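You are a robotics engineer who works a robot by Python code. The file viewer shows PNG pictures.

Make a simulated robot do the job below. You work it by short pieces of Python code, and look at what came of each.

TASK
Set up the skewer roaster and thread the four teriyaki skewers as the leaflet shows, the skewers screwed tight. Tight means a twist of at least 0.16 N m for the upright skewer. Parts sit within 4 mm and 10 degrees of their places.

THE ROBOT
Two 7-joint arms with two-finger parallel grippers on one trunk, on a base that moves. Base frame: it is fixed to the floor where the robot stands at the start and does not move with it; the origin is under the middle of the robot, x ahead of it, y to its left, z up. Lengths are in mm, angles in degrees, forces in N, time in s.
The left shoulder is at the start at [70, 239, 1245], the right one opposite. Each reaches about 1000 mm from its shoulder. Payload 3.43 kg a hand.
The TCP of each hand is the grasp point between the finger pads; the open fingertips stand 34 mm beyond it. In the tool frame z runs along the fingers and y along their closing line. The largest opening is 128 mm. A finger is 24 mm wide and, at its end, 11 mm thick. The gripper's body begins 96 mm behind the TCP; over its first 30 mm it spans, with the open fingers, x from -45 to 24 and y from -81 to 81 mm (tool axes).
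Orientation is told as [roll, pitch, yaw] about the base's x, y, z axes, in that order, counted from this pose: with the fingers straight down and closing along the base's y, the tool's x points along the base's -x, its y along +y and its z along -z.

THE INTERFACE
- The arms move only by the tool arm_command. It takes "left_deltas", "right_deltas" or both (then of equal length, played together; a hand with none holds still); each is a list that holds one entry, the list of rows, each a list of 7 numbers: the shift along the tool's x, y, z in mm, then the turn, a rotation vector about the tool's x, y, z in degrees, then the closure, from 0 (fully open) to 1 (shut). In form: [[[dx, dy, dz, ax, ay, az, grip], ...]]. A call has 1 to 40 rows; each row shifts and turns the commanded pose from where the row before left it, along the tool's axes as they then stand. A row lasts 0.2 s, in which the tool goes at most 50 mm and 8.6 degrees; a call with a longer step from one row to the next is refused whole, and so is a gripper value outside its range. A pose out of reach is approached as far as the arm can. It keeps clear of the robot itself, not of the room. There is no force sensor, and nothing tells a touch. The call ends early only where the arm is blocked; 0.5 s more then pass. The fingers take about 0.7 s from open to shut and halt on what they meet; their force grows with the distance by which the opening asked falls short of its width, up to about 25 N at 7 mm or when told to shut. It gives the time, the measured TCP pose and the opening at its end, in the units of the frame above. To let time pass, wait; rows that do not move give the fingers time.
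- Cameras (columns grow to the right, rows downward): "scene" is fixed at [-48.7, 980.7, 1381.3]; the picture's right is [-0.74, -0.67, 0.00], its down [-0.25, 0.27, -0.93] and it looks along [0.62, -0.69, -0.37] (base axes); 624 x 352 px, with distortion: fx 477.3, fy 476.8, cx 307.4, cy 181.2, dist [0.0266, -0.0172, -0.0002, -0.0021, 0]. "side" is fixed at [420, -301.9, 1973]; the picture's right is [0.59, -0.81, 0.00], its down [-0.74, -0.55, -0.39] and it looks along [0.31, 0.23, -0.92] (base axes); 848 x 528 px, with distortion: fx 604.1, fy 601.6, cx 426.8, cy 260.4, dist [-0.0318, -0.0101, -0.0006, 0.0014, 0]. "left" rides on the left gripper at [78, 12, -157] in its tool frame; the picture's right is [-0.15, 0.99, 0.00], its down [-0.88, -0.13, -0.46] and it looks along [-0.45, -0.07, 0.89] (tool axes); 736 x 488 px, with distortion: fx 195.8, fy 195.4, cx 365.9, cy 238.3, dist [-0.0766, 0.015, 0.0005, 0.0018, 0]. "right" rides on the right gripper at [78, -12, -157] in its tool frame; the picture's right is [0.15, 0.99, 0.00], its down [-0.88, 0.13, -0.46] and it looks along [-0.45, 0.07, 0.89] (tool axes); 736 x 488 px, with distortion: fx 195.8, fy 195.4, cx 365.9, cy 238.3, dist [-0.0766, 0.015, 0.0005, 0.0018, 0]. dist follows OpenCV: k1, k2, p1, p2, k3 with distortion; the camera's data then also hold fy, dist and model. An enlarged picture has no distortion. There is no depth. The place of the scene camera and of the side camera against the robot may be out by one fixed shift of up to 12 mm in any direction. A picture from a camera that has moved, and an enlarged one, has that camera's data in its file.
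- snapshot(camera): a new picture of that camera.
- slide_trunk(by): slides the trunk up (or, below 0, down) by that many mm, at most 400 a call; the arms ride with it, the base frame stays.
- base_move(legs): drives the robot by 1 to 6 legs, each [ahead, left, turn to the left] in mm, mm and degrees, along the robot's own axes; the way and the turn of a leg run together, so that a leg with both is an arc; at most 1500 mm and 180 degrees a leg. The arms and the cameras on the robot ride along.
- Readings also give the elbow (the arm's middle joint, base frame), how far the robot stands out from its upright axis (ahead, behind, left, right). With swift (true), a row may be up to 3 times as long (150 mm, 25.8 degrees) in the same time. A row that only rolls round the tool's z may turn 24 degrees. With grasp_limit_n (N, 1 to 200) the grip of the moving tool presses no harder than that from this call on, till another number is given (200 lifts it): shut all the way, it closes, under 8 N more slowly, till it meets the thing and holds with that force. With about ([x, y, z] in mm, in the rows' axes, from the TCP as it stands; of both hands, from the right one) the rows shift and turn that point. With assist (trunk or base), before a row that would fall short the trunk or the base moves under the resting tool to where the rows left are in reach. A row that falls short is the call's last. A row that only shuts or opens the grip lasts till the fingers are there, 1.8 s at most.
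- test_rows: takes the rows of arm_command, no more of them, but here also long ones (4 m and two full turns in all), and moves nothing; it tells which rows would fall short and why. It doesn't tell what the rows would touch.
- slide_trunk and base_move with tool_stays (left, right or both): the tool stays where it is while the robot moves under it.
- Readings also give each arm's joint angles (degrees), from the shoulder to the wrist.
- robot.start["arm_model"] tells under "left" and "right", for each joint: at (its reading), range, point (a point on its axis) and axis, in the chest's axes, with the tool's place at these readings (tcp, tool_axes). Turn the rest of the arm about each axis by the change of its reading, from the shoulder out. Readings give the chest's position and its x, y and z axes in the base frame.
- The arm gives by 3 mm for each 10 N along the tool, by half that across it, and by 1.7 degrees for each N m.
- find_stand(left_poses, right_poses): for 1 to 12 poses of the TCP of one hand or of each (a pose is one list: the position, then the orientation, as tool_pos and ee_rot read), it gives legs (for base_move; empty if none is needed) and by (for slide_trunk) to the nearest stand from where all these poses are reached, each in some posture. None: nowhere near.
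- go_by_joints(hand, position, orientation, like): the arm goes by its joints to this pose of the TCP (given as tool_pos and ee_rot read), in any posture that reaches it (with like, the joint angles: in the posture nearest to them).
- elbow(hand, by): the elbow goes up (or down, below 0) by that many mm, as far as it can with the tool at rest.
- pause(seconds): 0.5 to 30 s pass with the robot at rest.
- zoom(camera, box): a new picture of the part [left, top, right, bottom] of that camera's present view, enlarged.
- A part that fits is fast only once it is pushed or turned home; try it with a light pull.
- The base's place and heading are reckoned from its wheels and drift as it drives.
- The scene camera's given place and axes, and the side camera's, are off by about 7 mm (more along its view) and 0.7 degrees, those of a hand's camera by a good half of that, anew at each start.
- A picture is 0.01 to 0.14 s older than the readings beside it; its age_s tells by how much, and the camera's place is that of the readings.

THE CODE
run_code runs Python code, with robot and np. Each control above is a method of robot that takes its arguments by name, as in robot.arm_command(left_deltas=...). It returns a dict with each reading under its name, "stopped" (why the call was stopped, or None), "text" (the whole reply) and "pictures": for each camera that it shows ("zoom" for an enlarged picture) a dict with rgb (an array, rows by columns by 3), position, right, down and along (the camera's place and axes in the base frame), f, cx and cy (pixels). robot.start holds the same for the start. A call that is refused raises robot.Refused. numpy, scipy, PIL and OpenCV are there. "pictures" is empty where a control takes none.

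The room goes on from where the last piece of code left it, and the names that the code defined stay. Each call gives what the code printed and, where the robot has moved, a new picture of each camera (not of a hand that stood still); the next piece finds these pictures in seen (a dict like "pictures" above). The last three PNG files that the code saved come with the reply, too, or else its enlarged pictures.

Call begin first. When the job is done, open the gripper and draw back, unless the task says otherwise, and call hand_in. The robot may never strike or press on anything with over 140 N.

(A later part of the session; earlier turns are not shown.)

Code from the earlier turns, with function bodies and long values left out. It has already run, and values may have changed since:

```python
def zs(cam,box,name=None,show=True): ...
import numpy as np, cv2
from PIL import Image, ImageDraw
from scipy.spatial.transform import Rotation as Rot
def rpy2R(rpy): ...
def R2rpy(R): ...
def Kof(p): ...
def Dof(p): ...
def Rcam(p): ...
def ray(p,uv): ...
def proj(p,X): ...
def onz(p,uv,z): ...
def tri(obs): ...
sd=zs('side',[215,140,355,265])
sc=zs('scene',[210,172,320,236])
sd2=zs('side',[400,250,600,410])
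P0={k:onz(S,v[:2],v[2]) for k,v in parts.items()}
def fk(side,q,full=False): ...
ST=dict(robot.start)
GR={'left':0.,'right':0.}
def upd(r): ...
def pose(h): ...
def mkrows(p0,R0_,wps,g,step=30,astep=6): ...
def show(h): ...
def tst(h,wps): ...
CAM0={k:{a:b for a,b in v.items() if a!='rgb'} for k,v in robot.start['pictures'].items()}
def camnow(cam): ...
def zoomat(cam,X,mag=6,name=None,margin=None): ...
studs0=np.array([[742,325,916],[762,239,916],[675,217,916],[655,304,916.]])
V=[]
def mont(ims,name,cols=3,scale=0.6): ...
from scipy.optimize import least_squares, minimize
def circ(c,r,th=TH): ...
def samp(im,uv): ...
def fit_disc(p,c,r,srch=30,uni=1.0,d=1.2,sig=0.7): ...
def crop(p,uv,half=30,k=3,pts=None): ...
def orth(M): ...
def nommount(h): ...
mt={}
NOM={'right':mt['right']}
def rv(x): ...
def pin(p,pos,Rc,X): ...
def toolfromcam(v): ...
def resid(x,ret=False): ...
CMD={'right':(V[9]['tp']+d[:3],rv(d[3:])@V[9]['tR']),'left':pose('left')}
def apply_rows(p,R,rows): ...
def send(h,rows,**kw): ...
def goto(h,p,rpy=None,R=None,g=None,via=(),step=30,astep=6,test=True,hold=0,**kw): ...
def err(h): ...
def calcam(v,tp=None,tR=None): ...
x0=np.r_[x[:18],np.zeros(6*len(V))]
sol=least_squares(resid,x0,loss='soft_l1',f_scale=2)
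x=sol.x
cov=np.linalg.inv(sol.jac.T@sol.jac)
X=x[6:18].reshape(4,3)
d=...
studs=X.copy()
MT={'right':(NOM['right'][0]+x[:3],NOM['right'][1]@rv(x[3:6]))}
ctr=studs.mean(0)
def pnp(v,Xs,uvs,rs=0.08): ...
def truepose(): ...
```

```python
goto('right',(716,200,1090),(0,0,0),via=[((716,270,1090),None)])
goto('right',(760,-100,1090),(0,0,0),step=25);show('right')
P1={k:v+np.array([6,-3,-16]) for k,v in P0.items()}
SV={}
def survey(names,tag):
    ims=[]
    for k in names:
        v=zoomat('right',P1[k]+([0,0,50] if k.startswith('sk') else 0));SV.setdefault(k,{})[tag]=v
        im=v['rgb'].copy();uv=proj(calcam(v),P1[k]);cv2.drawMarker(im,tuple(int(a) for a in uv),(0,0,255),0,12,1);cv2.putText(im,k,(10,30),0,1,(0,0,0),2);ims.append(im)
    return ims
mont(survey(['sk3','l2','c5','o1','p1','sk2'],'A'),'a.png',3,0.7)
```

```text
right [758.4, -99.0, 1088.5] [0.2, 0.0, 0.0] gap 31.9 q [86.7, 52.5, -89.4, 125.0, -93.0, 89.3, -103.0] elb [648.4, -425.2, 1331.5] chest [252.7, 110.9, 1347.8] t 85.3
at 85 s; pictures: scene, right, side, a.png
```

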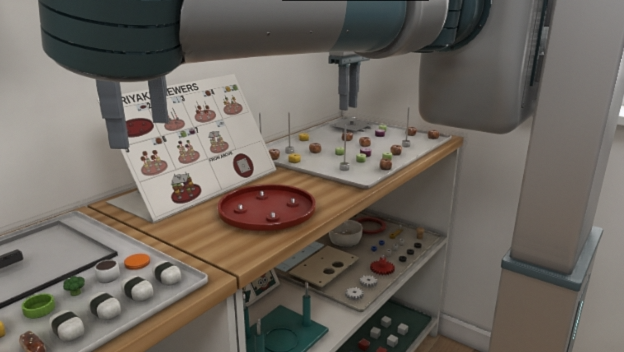

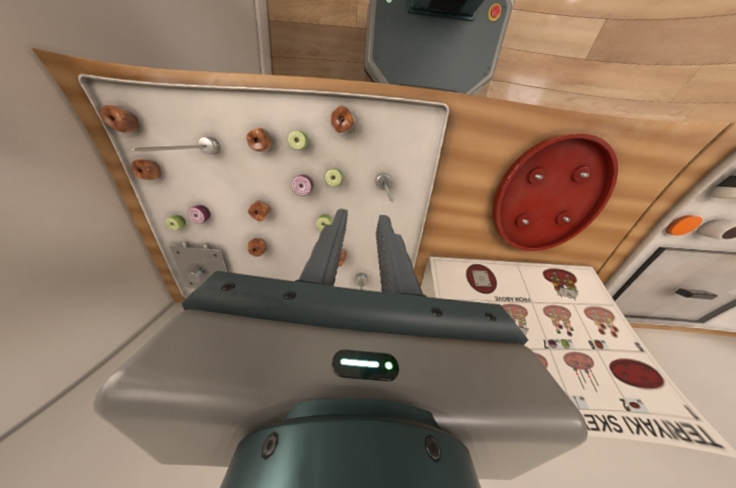

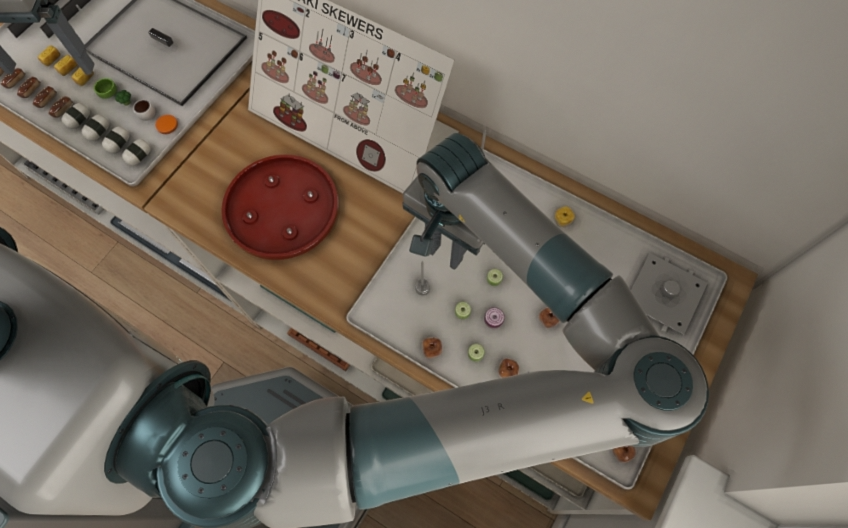

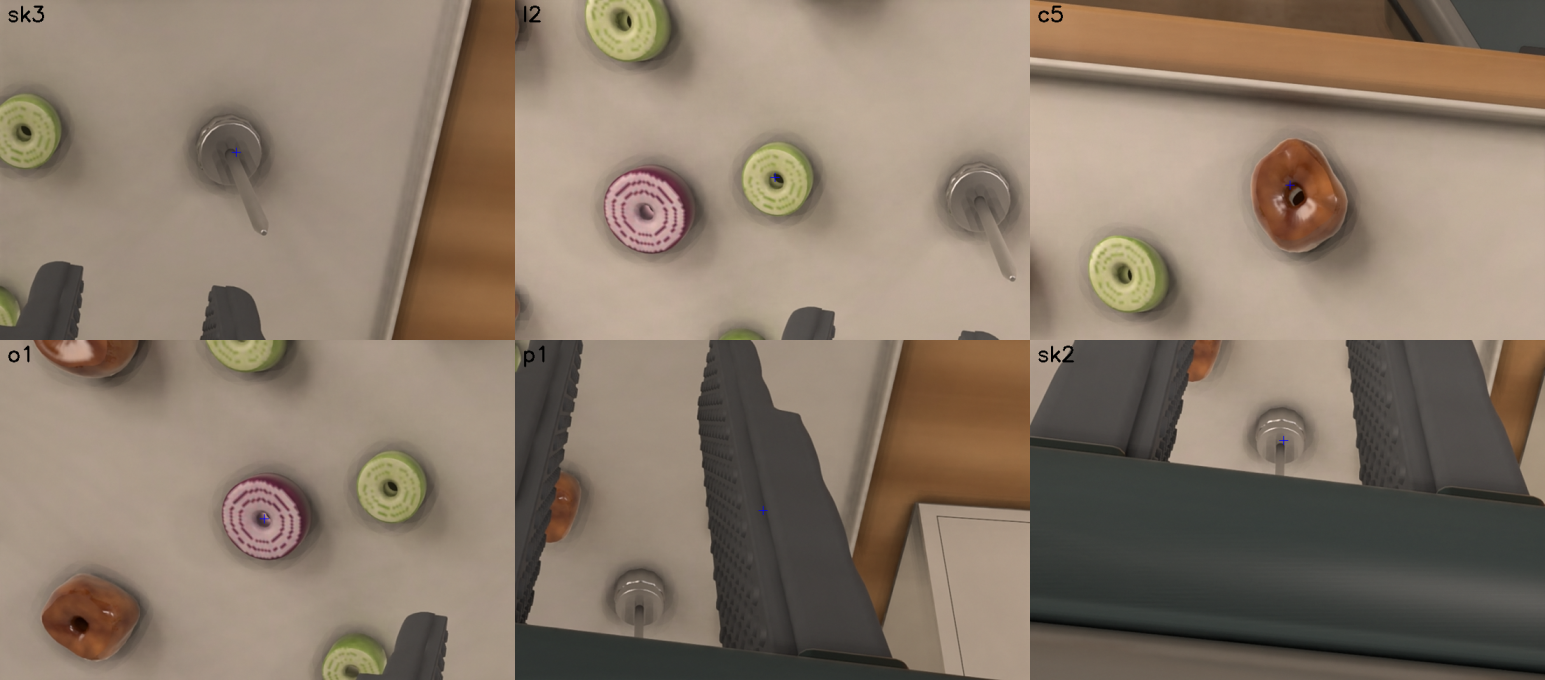

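```python
goto('right',(920,-130,1090),(0,0,0),g=0.3);show('right')
a=survey(['sk3','l2','o1','p1','sk2','sk1','c2','p2','c4'],'B')
goto('right',(880,-130,1090),(0,0,-170),astep=8);show('right')
b=survey(['sk3','l2','o1','p1','sk2','sk1','c2','p2','c4'],'C')
goto('right',(740,-20,1090),(0,0,-90),astep=8);show('right')
c=survey(['sk3','l2','o1','p1','sk2','sk1','c2','p2','c4'],'D')
mont(a,'a.png',3,0.6);mont(b,'b.png',3,0.6);mont(c,'c.png',3,0.6)
```

```text
right [917.7, -131.3, 1090.0] [-0.1, 0.2, 0.1] gap 89.9 q [88.2, 44.9, -90.0, 92.9, -91.3, 88.7, -127.6] elb [683.7, -380.7, 1338.3] chest [253.3, 109.9, 1346.3] t 87.3
right [879.4, -130.9, 1090.2] [-0.1, 0.3, -170.1] gap 89.9 q [84.0, 48.3, -84.9, 101.9, -94.0, 91.0, 47.8] elb [667.8, -397.5, 1321.0] chest [252.7, 110.2, 1352.2] t 92.2
right [737.6, -18.5, 1089.3] [-0.1, 0.1, -89.9] gap 89.9 q [85.4, 41.4, -87.2, 126.6, -93.1, 91.7, -0.7] elb [698.9, -360.8, 1318.6] chest [253.0, 110.4, 1345.3] t 94.8
at 95 s; pictures: scene, right, side, a.png, b.png, c.png
```

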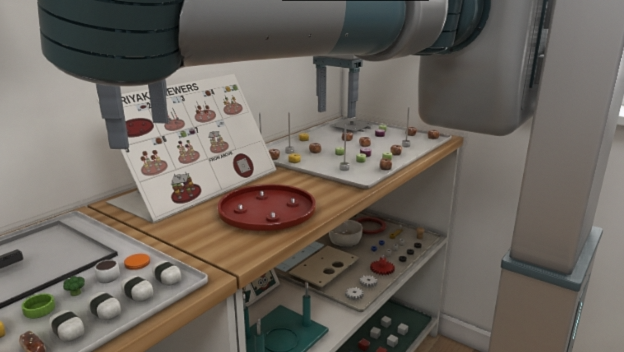

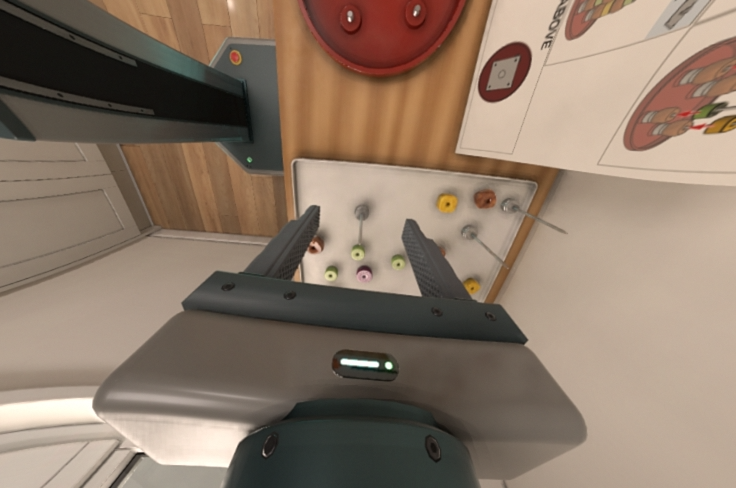

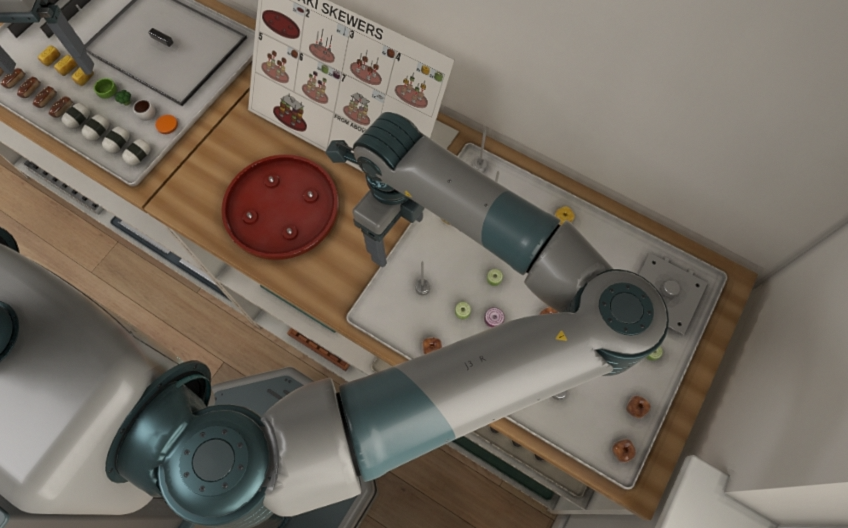

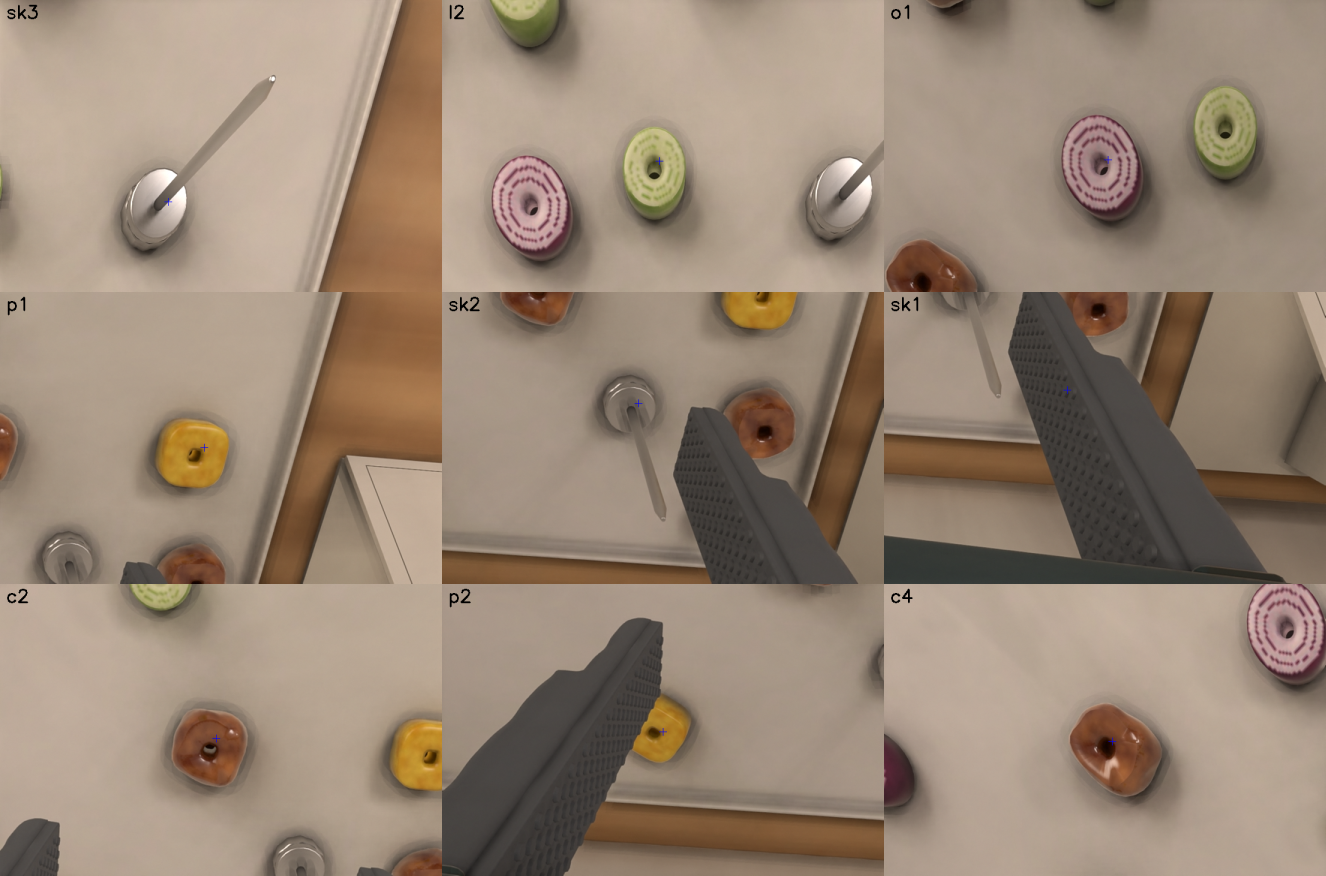

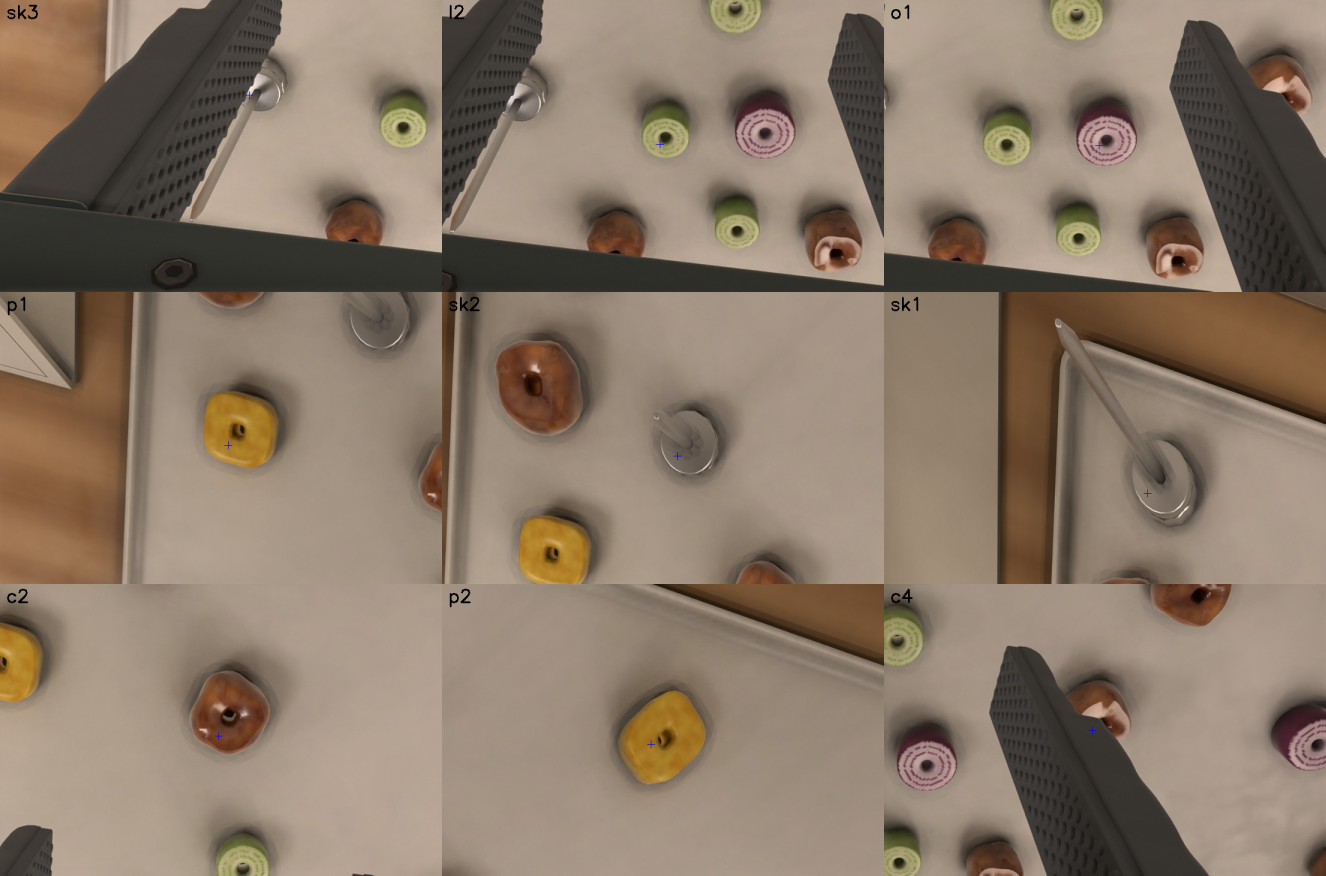

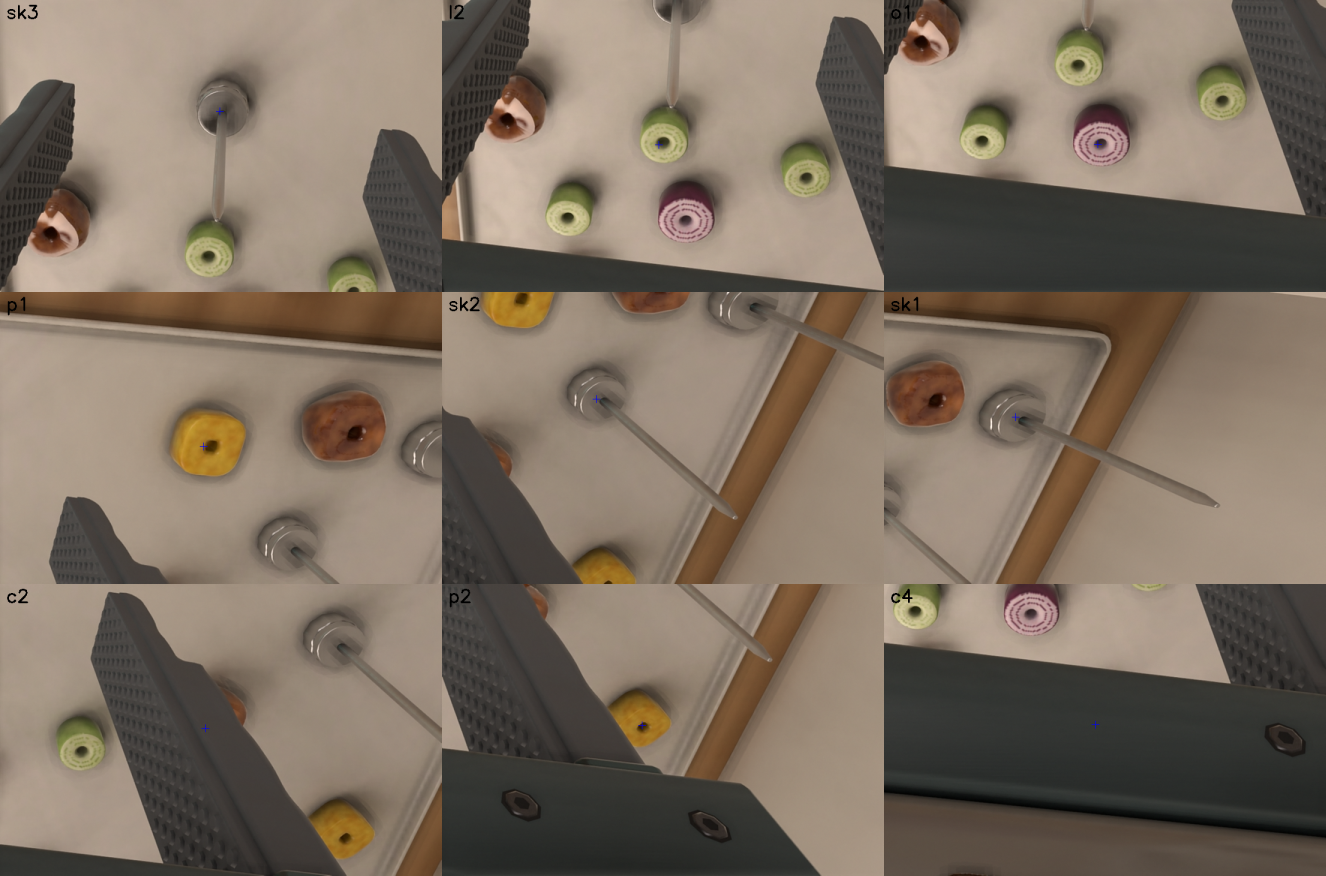

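```python
def T(k,lst):
    obs=[]
    for tag,(u,v_) in lst.items():
        s=0.7 if tag=='A' else 0.6
        obs.append((calcam(SV[k][tag]),((u+.5)/s-.5,(v_+.5)/s-.5)))
    return tri(obs)
F={}
for nm,k,l in [('sk3tip','sk3',{'A':(264,232),'B':(272,78),'C':(193,219),'D':(217,219)}),
('sk3top','sk3',{'A':(230,153),'B':(159,204),'D':(222,114)}),
('l2','l2',{'A':(261,178),'B':(212,164),'C':(223,138),'D':(221,143)}),
('o1','o1',{'A':(263,179),'B':(217,161),'C':(222,141),'D':(217,144)}),
('p1','p1',{'B':(194,162),'C':(238,138),'D':(211,154)}),
('sk2tip','sk2',{'B':(221,226),'C':(214,125),'D':(293,225)}),
('sk2top','sk2',{'B':(189,115),'C':(246,152),'D':(159,106)}),
('sk1tip','sk1',{'C':(174,30),'D':(333,214)}),
('sk1top','sk1',{'C':(276,185),'D':(135,128)}),
('p2','p2',{'C':(221,155),'D':(201,143),'B':(212,149)}),
('c2','c2',{'B':(210,165),'C':(228,131)})]:
    F[nm],e=T(k,l);print(nm,F[nm],e)
ims=[]
for cam in('scene','side'):
    for k in ['sk3','sk2','sk1']:
        v=zoomat(cam,P0[k]+[0,0,55]);SV[k][cam]=v;ims.append(v['rgb'])
mont(ims[:3],'a.png',2,1)
```

```text
sk3tip [ 740.58  -66.09 1017.27] [0.99, 1.23, 0.73, 0.8]
sk3top [740.52 -65.73 901.07] [0.55, 1.01, 0.56]
l2 [ 744.92 -154.6   902.01] [1.49, 1.49, 0.74, 1.16]
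o1 [ 767.35 -209.24  903.09] [1.35, 1.46, 1.04, 0.95]
p1 [896.78 -20.57 898.92] [1.3, 0.42, 0.99]
sk2tip [ 967.15  -73.21 1016.49] [0.82, 0.46, 1.02]
sk2top [967.09 -73.1  896.46] [0.93, 0.73, 1.05]
sk1tip [1027.72   -4.72 1016.42] [0.31, 0.31]
sk1top [1027.6    -4.93  897.46] [0.17, 0.17]
p2 [1026.35 -207.04  901.78] [0.28, 0.83, 0.62]
c2 [ 909.44 -132.51  899.46] [0.1, 0.1]
at 95 s; pictures: a.png
```

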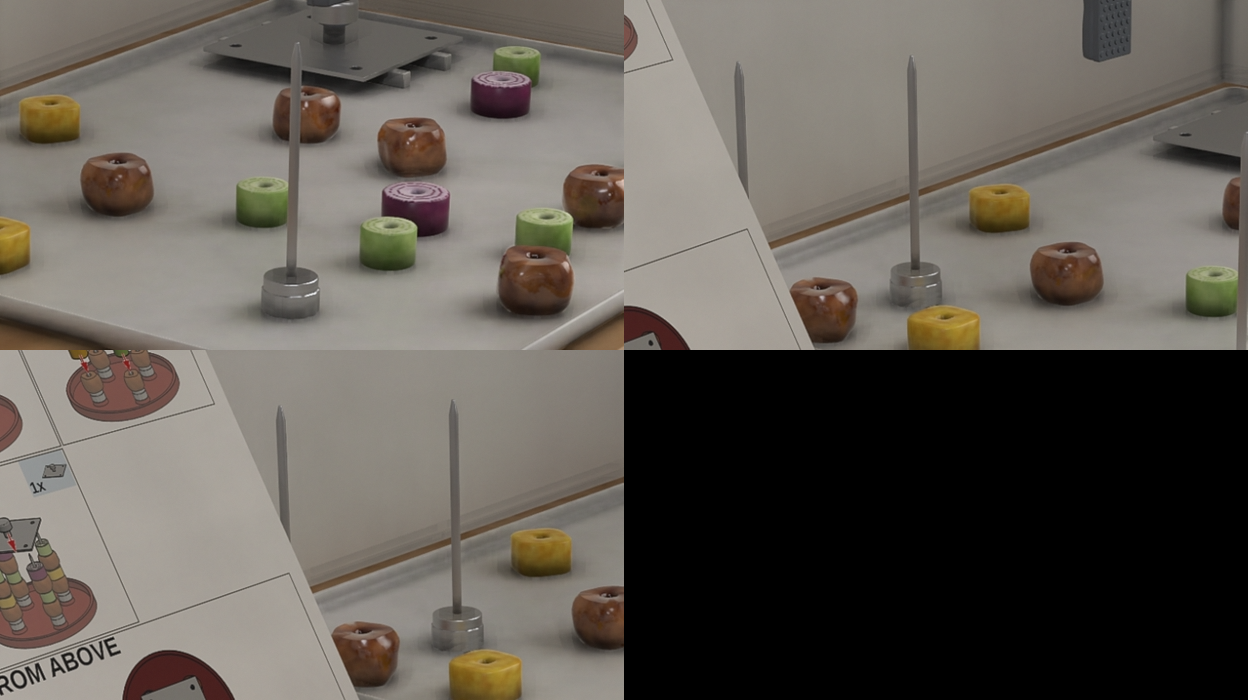

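```python
sd3=zs('side',[420,115,610,260])
obsS=[(sd,(365,160),studs[0],.3),(sd,(530,222),studs[1],.3),(sd,(443,378),studs[2],.3),(sd,(274,312),studs[3],.3),
(sd2,(169,37),F['sk3tip'],.8),(sd2,(302,194),F['l2'],.8),(sd2,(405,218),F['o1'],.8),(sd3,(316,56),F['sk1tip'],.8),(sd3,(362,203),F['sk2tip'],.8),(sd3,(188,356),F['p1'],1.5),(sd3,(603,362),F['p2'],1.5)]
obsC=[(sc,(176,179),studs[0],.3),(sc,(292,106),studs[1],.3),(sc,(463,144),studs[2],.3),(sc,(352,221),studs[3],.3),
(SV['sk3']['scene'],(297,43),F['sk3tip'],.8),(SV['sk2']['scene'],(287,56),F['sk2tip'],.8),(SV['sk2']['scene'],(114,62),F['sk1tip'],.8),(SV['sk3']['scene'],(388,227),F['l2'],1),(SV['sk3']['scene'],(415,191),F['o1'],1)]
FIX={}
for cam,obs in(('side',obsS),('scene',obsC)):
    c0=CAM0[cam];Rc0=orth(Rcam(c0))
    def f(d):
        o=[d[:3]/12,d[3:]/0.7]
        for p,uv,Xw,s in obs:
            dist=np.linalg.norm(Xw-c0['position']);o.append((pin(p,c0['position']+d[:3],rv(d[3:])@Rc0,Xw)[0]-uv)*dist/p['f']/s)
        return np.concatenate(o)
    s=least_squares(f,np.zeros(6));print(cam,s.x,s.fun[6:].reshape(-1,2).T)
    FIX[cam]=(c0['position']+s.x[:3],rv(s.x[3:])@Rc0)
def cal(v,cam=None):
    cam=cam or v['cam']
    if cam in FIX:
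        w=dict(v);w['position']=FIX[cam][0];w['right'],w['down'],w['along']=FIX[cam][1].T;return w
    return calcam(v)
_camnow=camnow
def camnow(cam):
    c=_camnow(cam)
    if cam in FIX: return cal(c,cam)
    if cam in MT:
        p,R=pose(cam);c['position']=p+R@MT[cam][0];c['right'],c['down'],c['along']=(R@MT[cam][1]).T
    return c
def ruler(v,xy,zs_,r,name=None,k=1):
    w=cal(v);im=cv2.resize(v['rgb'],None,fx=k,fy=k,interpolation=cv2.INTER_CUBIC)
    for z,rr in zip(zs_,r if hasattr(r,'__len__') else [r]*len(zs_)):
        for q in proj(w,circ([*xy,z],rr))[::2]: cv2.circle(im,(int(round((q[0]+.5)*k-.5)),int(round((q[1]+.5)*k-.5))),1,(0,255,0),-1)
    if name: Image.fromarray(im).save(name)
    return im
v=zoomat('scene',F['sk3top'],12);a=ruler(v,F['sk3top'][:2],[900,883],13)
v=zoomat('scene',studs[3],12);b=ruler(v,studs[3][:2],[901.2,891,885],[2.8,13,15])
mont([a,b],'a.png',2,1)
v=zoomat('scene',ctr,5);ruler(v,ctr[:2],[900,880],[110,110],'b.png');
```

```text
side [ 2.48 -1.82 -6.66 -0.    0.04 -0.77] [[ 0.    0.61 -0.54 -0.04  0.12  0.04 -0.1  -0.57  0.18  0.35  0.18]
 [-0.52  0.99  0.09 -0.45  0.4   0.28 -0.9  -0.23  0.28  0.56 -0.69]]
scene [ 3.37 -0.57 -8.23  0.45  0.19 -0.42] [[-0.35  0.96 -1.19  0.55  0.1   0.19 -0.94  0.73  0.15]
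 [-0.9  -0.03 -0.19  0.94  0.45  0.42  0.21 -0.3  -0.41]]
at 95 s; pictures: a.png, b.png
```

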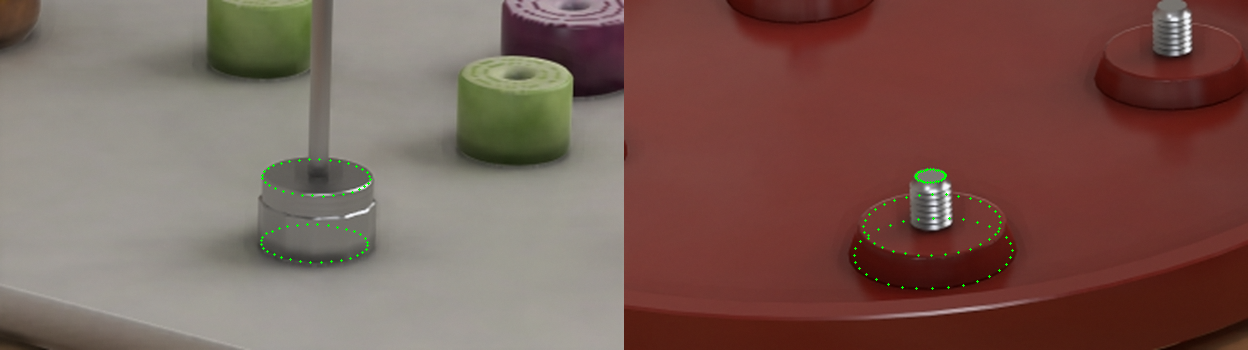

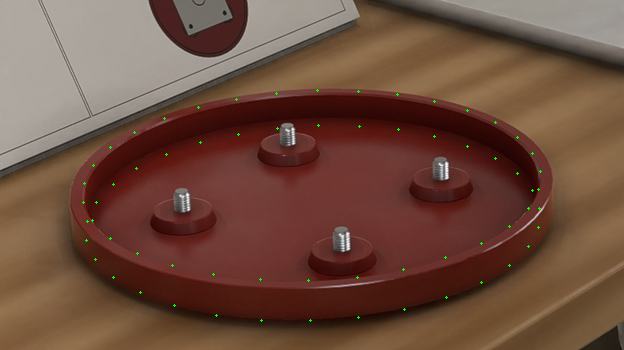

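```python
def gap(mm): return float(np.clip(1-mm/128,0,1))
def resync(h='right',k=0.3):
    e=err(h);CMD[h]=(CMD[h][0]+k*e[:3],rv(k*e[3:])@CMD[h][1])
goto('right',(740.5,-66,1075),(0,0,-41),g=gap(50),step=15);show('right');print(err('right'))
v=zoomat('right',[740.5,-66,960]);a=ruler(v,(740.5,-66),[900,1016.5],[13,1.5])
goto('right',(740.5,-66,950),step=10);show('right');print(err('right'))
v=zoomat('right',[740.5,-66,900]);b=ruler(v,(740.5,-66),[900],[13])
mont([a,b],'a.png',2,1)
v=zoomat('scene',[740.5,-66,975],4,'b.png')
```

```text
right [739.6, -66.6, 1074.6] [0.0, 0.3, -41.0] gap 49.7 q [83.7, 48.2, -87.9, 127.4, -94.8, 90.4, -55.5] elb [669.0, -397.6, 1310.5] chest [253.0, 110.1, 1345.3] t 97.2
[-0.9  -0.6  -0.4   0.2   0.23 -0.  ]
right [741.3, -64.6, 951.4] [-0.1, 0.2, -41.0] gap 49.7 q [72.1, 46.6, -94.2, 122.0, -109.6, 82.1, -57.4] elb [660.9, -388.0, 1250.5] chest [252.8, 109.4, 1345.8] t 100.2
[0.8  1.4  1.4  0.06 0.22 0.  ]
at 100 s; pictures: scene, right, side, a.png, b.png
```

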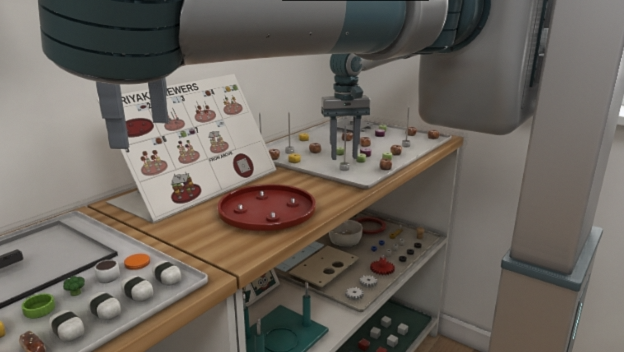

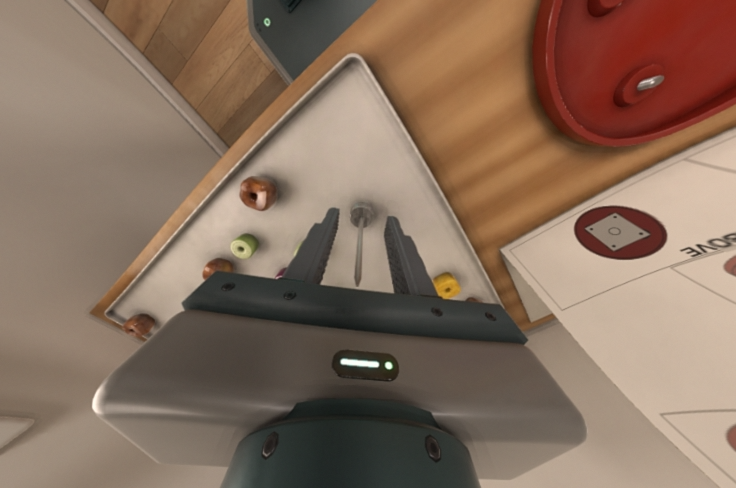

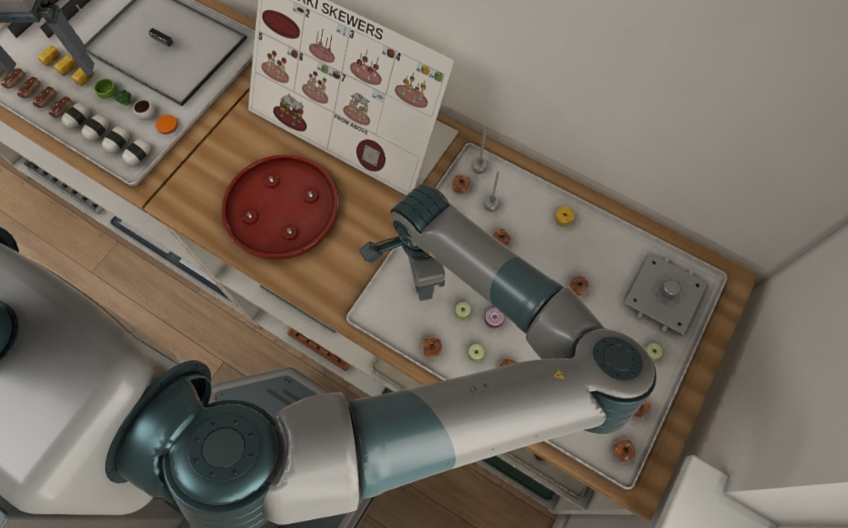

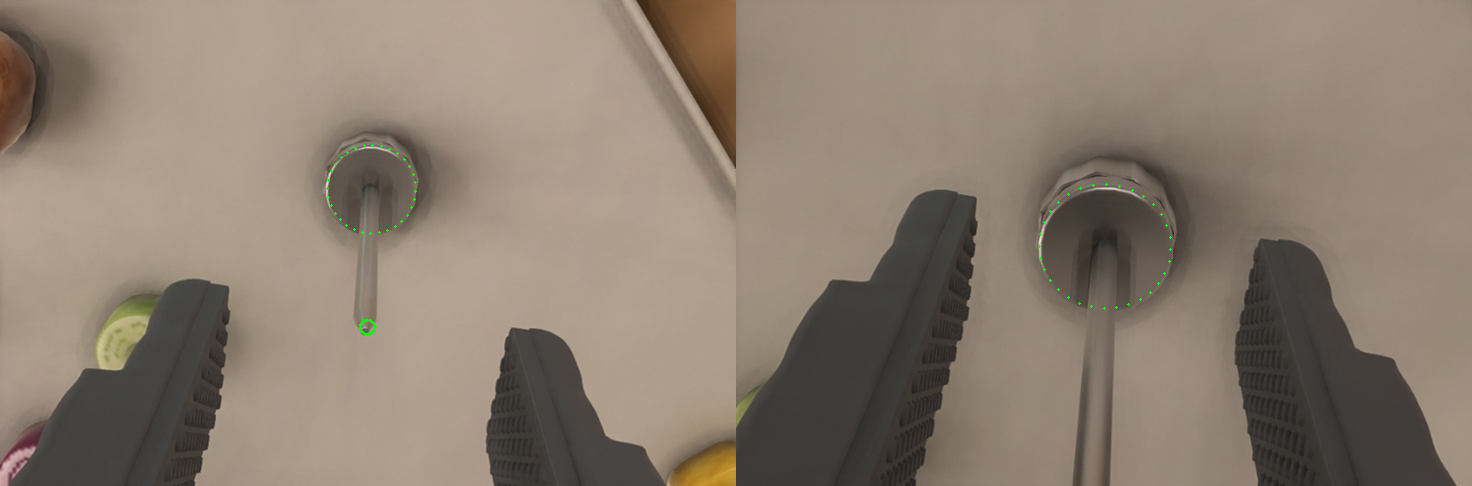

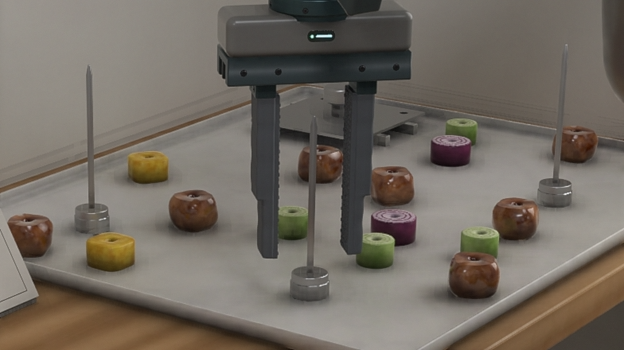

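```python
def mark(v,Xs,k=2,col=(0,255,0)):
    w=cal(v);im=cv2.resize(v['rgb'],None,fx=k,fy=k,interpolation=cv2.INTER_CUBIC)
    for q in np.atleast_2d(proj(w,Xs)): cv2.drawMarker(im,(int(round((q[0]+.5)*k-.5)),int(round((q[1]+.5)*k-.5))),col,0,7,1)
    return im
def tool2w(pts,h='right',cmd=False):
    p,R=CMD[h] if cmd else pose(h);return p+np.atleast_2d(pts)@R.T
pts=[[12,25,34],[12,-25,34],[12,36,34],[12,-36,34],[15,66,-96],[15,-66,-96],[15,0,-96],[0,0,-96],[24,0,-96]]
v=zoomat('scene',[740.5,-66,975],5);Image.fromarray(mark(v,np.r_[tool2w(pts),[[740.5,-66,1016.5]]])).save('a.png')
v=zoomat('right',[740.5,-66,900]);Image.fromarray(mark(v,tool2w([[12,24.85,34],[12,-24.85,34],[-12,24.85,34],[-12,-24.85,34]]))).save('b.png')
```

```text
at 100 s; pictures: a.png, b.png
```

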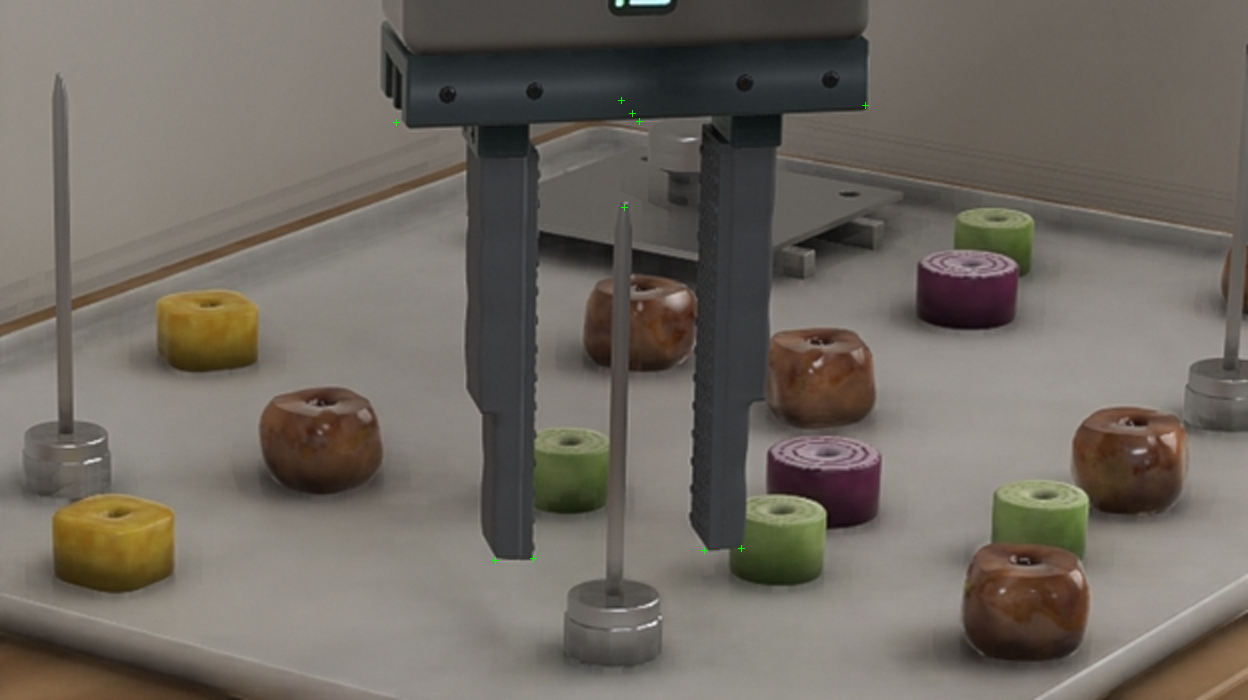

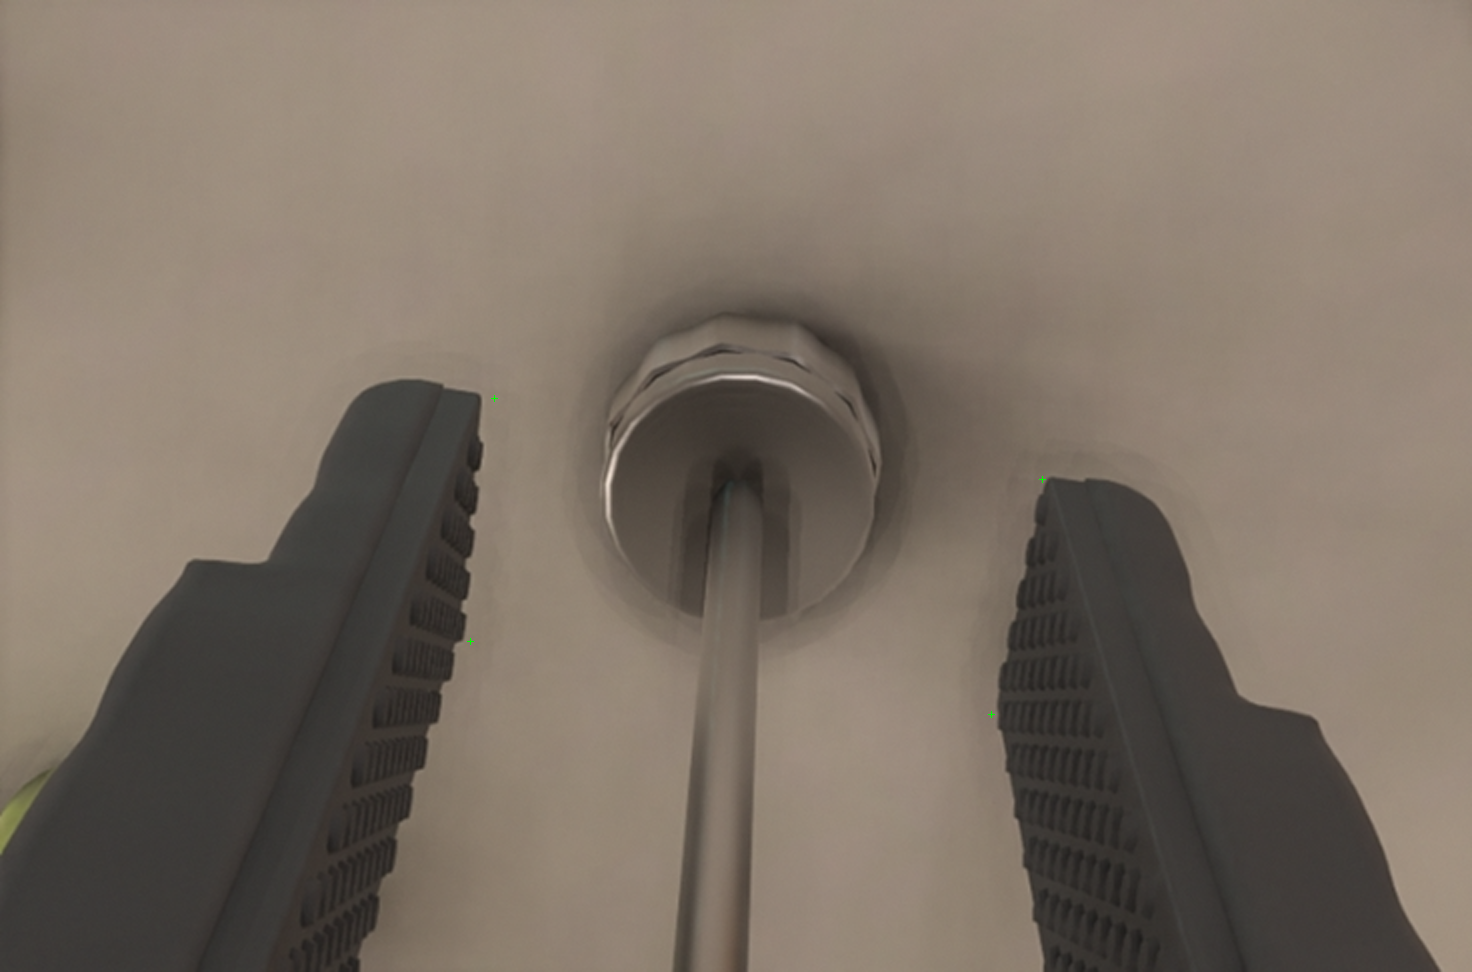

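```python
w=cal(v)
uv,r_,s_,pts=fit_disc(w,[740.5,-66,900],13,srch=12,uni=0);c=onz(w,uv,900);print(c,r_,s_)
for u,z in [((727,314),884),((795,322),884),((668,338),884),((720,349),895),((795,360),895),((655,375),895)]:
    X_=onz(w,(np.array(u)+.5)/2-.5,z)-c;print(X_,np.hypot(*X_[:2]),np.degrees(np.arctan2(X_[1],X_[0]))%30)
def relmeas(v,uv,z,h='right'):
    """point in world per the commanded pose (so that errors of the arm cancel)"""
    return onz(calcam(v,*CMD[h]),uv,z)
print(relmeas(v,uv,900))
```

```text
[741.48 -66.28 900.  ] 12.90441783310678 6.411490440368652
[-13.26   6.46 -16.  ] 14.746876320177416 4.039873620388619
[ -8.85  11.9  -16.  ] 14.830797135380841 6.6148995163759
[-14.36  -0.06 -16.  ] 14.361706876538456 0.22445919954625992
[-13.23   5.95  -5.  ] 14.508734321812222 5.801193177673298
[-8.37 11.59 -5.  ] 14.296638130118557 5.859230283903557
[-14.42  -0.92  -5.  ] 14.451804234114757 3.656371676972867
[740.68 -67.41 900.  ]
at 100 s; pictures: none, as the robot has not moved
```

```python
goto('right',(740.7,-67.0,924),(0,0,-40),g=gap(40),step=5);show('right');print(err('right'))
v=zoomat('right',[740.5,-66,900]);w=cal(v)
uv,r_,s_,pts=fit_disc(w,[741,-66.3,900],13,srch=12,uni=0);c=onz(w,uv,900);print(c,r_,s_,relmeas(v,uv,900))
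Image.fromarray(crop(v,uv,150,2,pts[::2])).save('a.png')
v=zoomat('scene',[740.5,-66,960],5);Image.fromarray(mark(v,tool2w([[0,0,-96]]))).save('b.png')
```

```text
right [739.9, -66.1, 925.1] [0.0, 0.3, -40.0] gap 39.5 q [69.6, 46.2, -95.3, 120.2, -112.5, 80.0, -59.1] elb [656.8, -390.1, 1232.7] chest [252.8, 109.5, 1345.8] t 101.9
[-0.8   0.9   1.1   0.19  0.23 -0.  ]
[740.91 -66.65 900.  ] 13.02410174327125 5.253125190734863 [741.39 -67.53 900.  ]
at 102 s; pictures: scene, right, side, a.png, b.png
```

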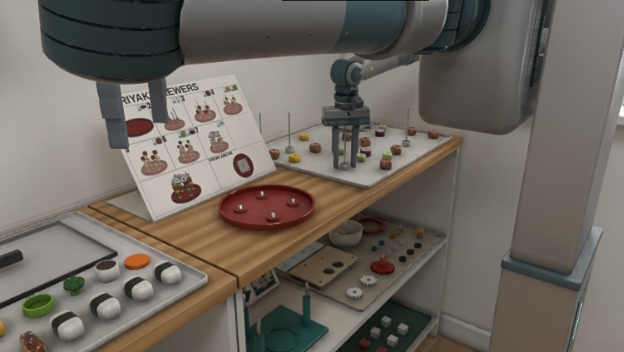

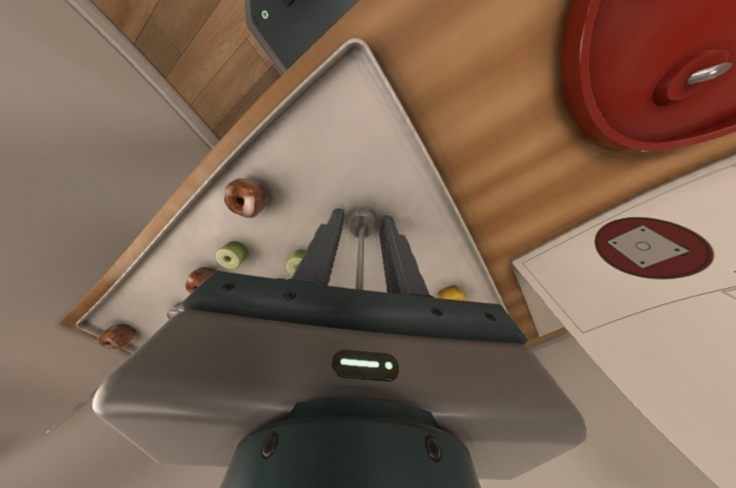

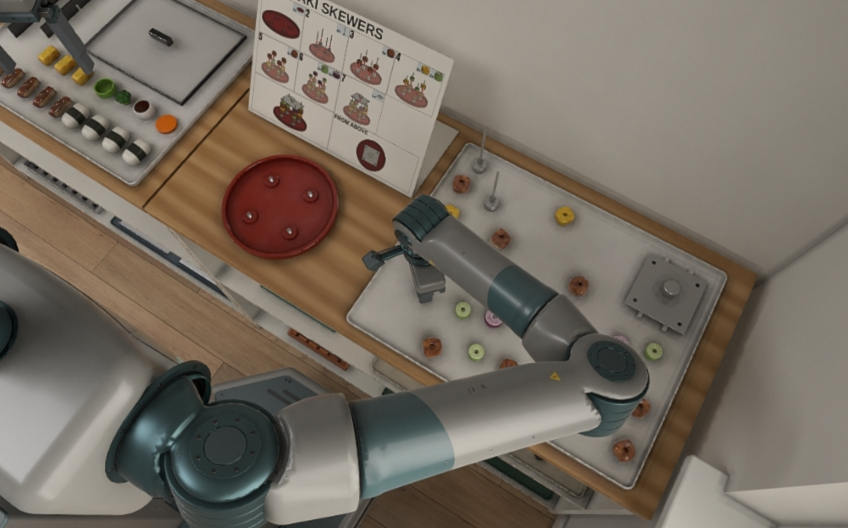

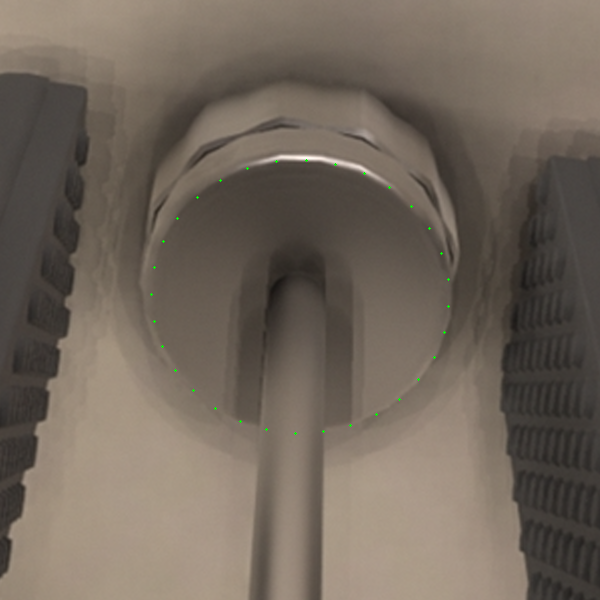

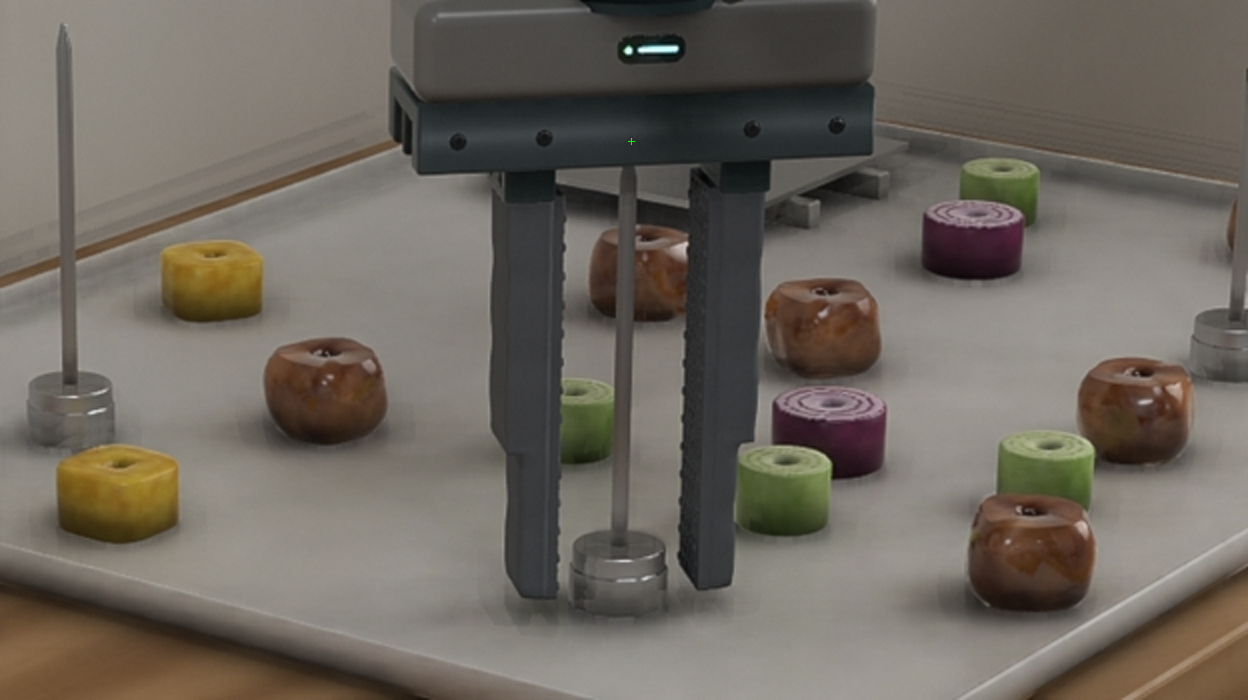

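```python
def grip(h,g,lim=None,n=1):
    GR[h]=g
    kw={} if lim is None else {'grasp_limit_n':lim}
    return send(h,[[0,0,0,0,0,0,g]]*n,**kw)
def tool_pt(v,uv,zt,h='right'):
    """back-project to the plane z=zt of the tool frame"""
    return onz(calcam(v,np.zeros(3),np.eye(3)),uv,zt)
def nut_in_tool(zt=24.5,name=None):
    v=zoomat('right',tool2w([0,0,zt]));w=calcam(v,np.zeros(3),np.eye(3))
    uv,r_,s_,pts=fit_disc(w,[0,0,zt],13,srch=20,uni=0);c=onz(w,uv,zt)
    im=crop(v,uv,150,2,pts[::2])
    if name: Image.fromarray(im).save(name)
    return c,r_,s_,im
CMD['right']=(CMD['right'][0],rv([.12,.2,0])@CMD['right'][1])
goto('right',(741.4,-67.4,923.5),(0,0,-40));print(err('right'));print(nut_in_tool()[:3])
grip('right',1,15);show('right');print(nut_in_tool()[:3])
goto('right',(741.4,-67.4,990),step=10);show('right');print(err('right'));print(nut_in_tool(name='a.png')[:3])
v=zoomat('scene',tool2w([0,0,10]),6);Image.fromarray(mark(v,tool2w([[0,0,24],[0,0,41],[14,0,41]]))).save('b.png')
```

```text
[-0.7   0.3   0.   -0.14 -0.01 -0.  ]
(array([-0.4 ,  0.71, 24.5 ]), np.float64(12.99669369866203), np.float64(5.169097900390625))
right [740.8, -67.6, 923.8] [0.0, -0.2, -40.0] gap 26.9 q [69.6, 46.3, -95.4, 120.4, -113.1, 80.2, -58.8] elb [657.4, -390.6, 1230.8] chest [252.5, 109.4, 1345.8] t 103.5
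(array([ 0.19,  0.15, 24.5 ]), np.float64(13.012209079326711), np.float64(5.04055118560791))
right [740.9, -68.1, 991.2] [0.0, -0.2, -40.0] gap 26.9 q [75.7, 47.5, -92.7, 124.8, -105.9, 84.9, -57.4] elb [662.6, -393.3, 1267.9] chest [252.8, 109.5, 1346.3] t 105.4
[-0.5  -0.7   1.2  -0.13 -0.15  0.  ]
(array([ 0.12, -0.17, 24.5 ]), np.float64(13.043261362744161), np.float64(6.346833229064941))
at 105 s; pictures: scene, right, side, a.png, b.png
```

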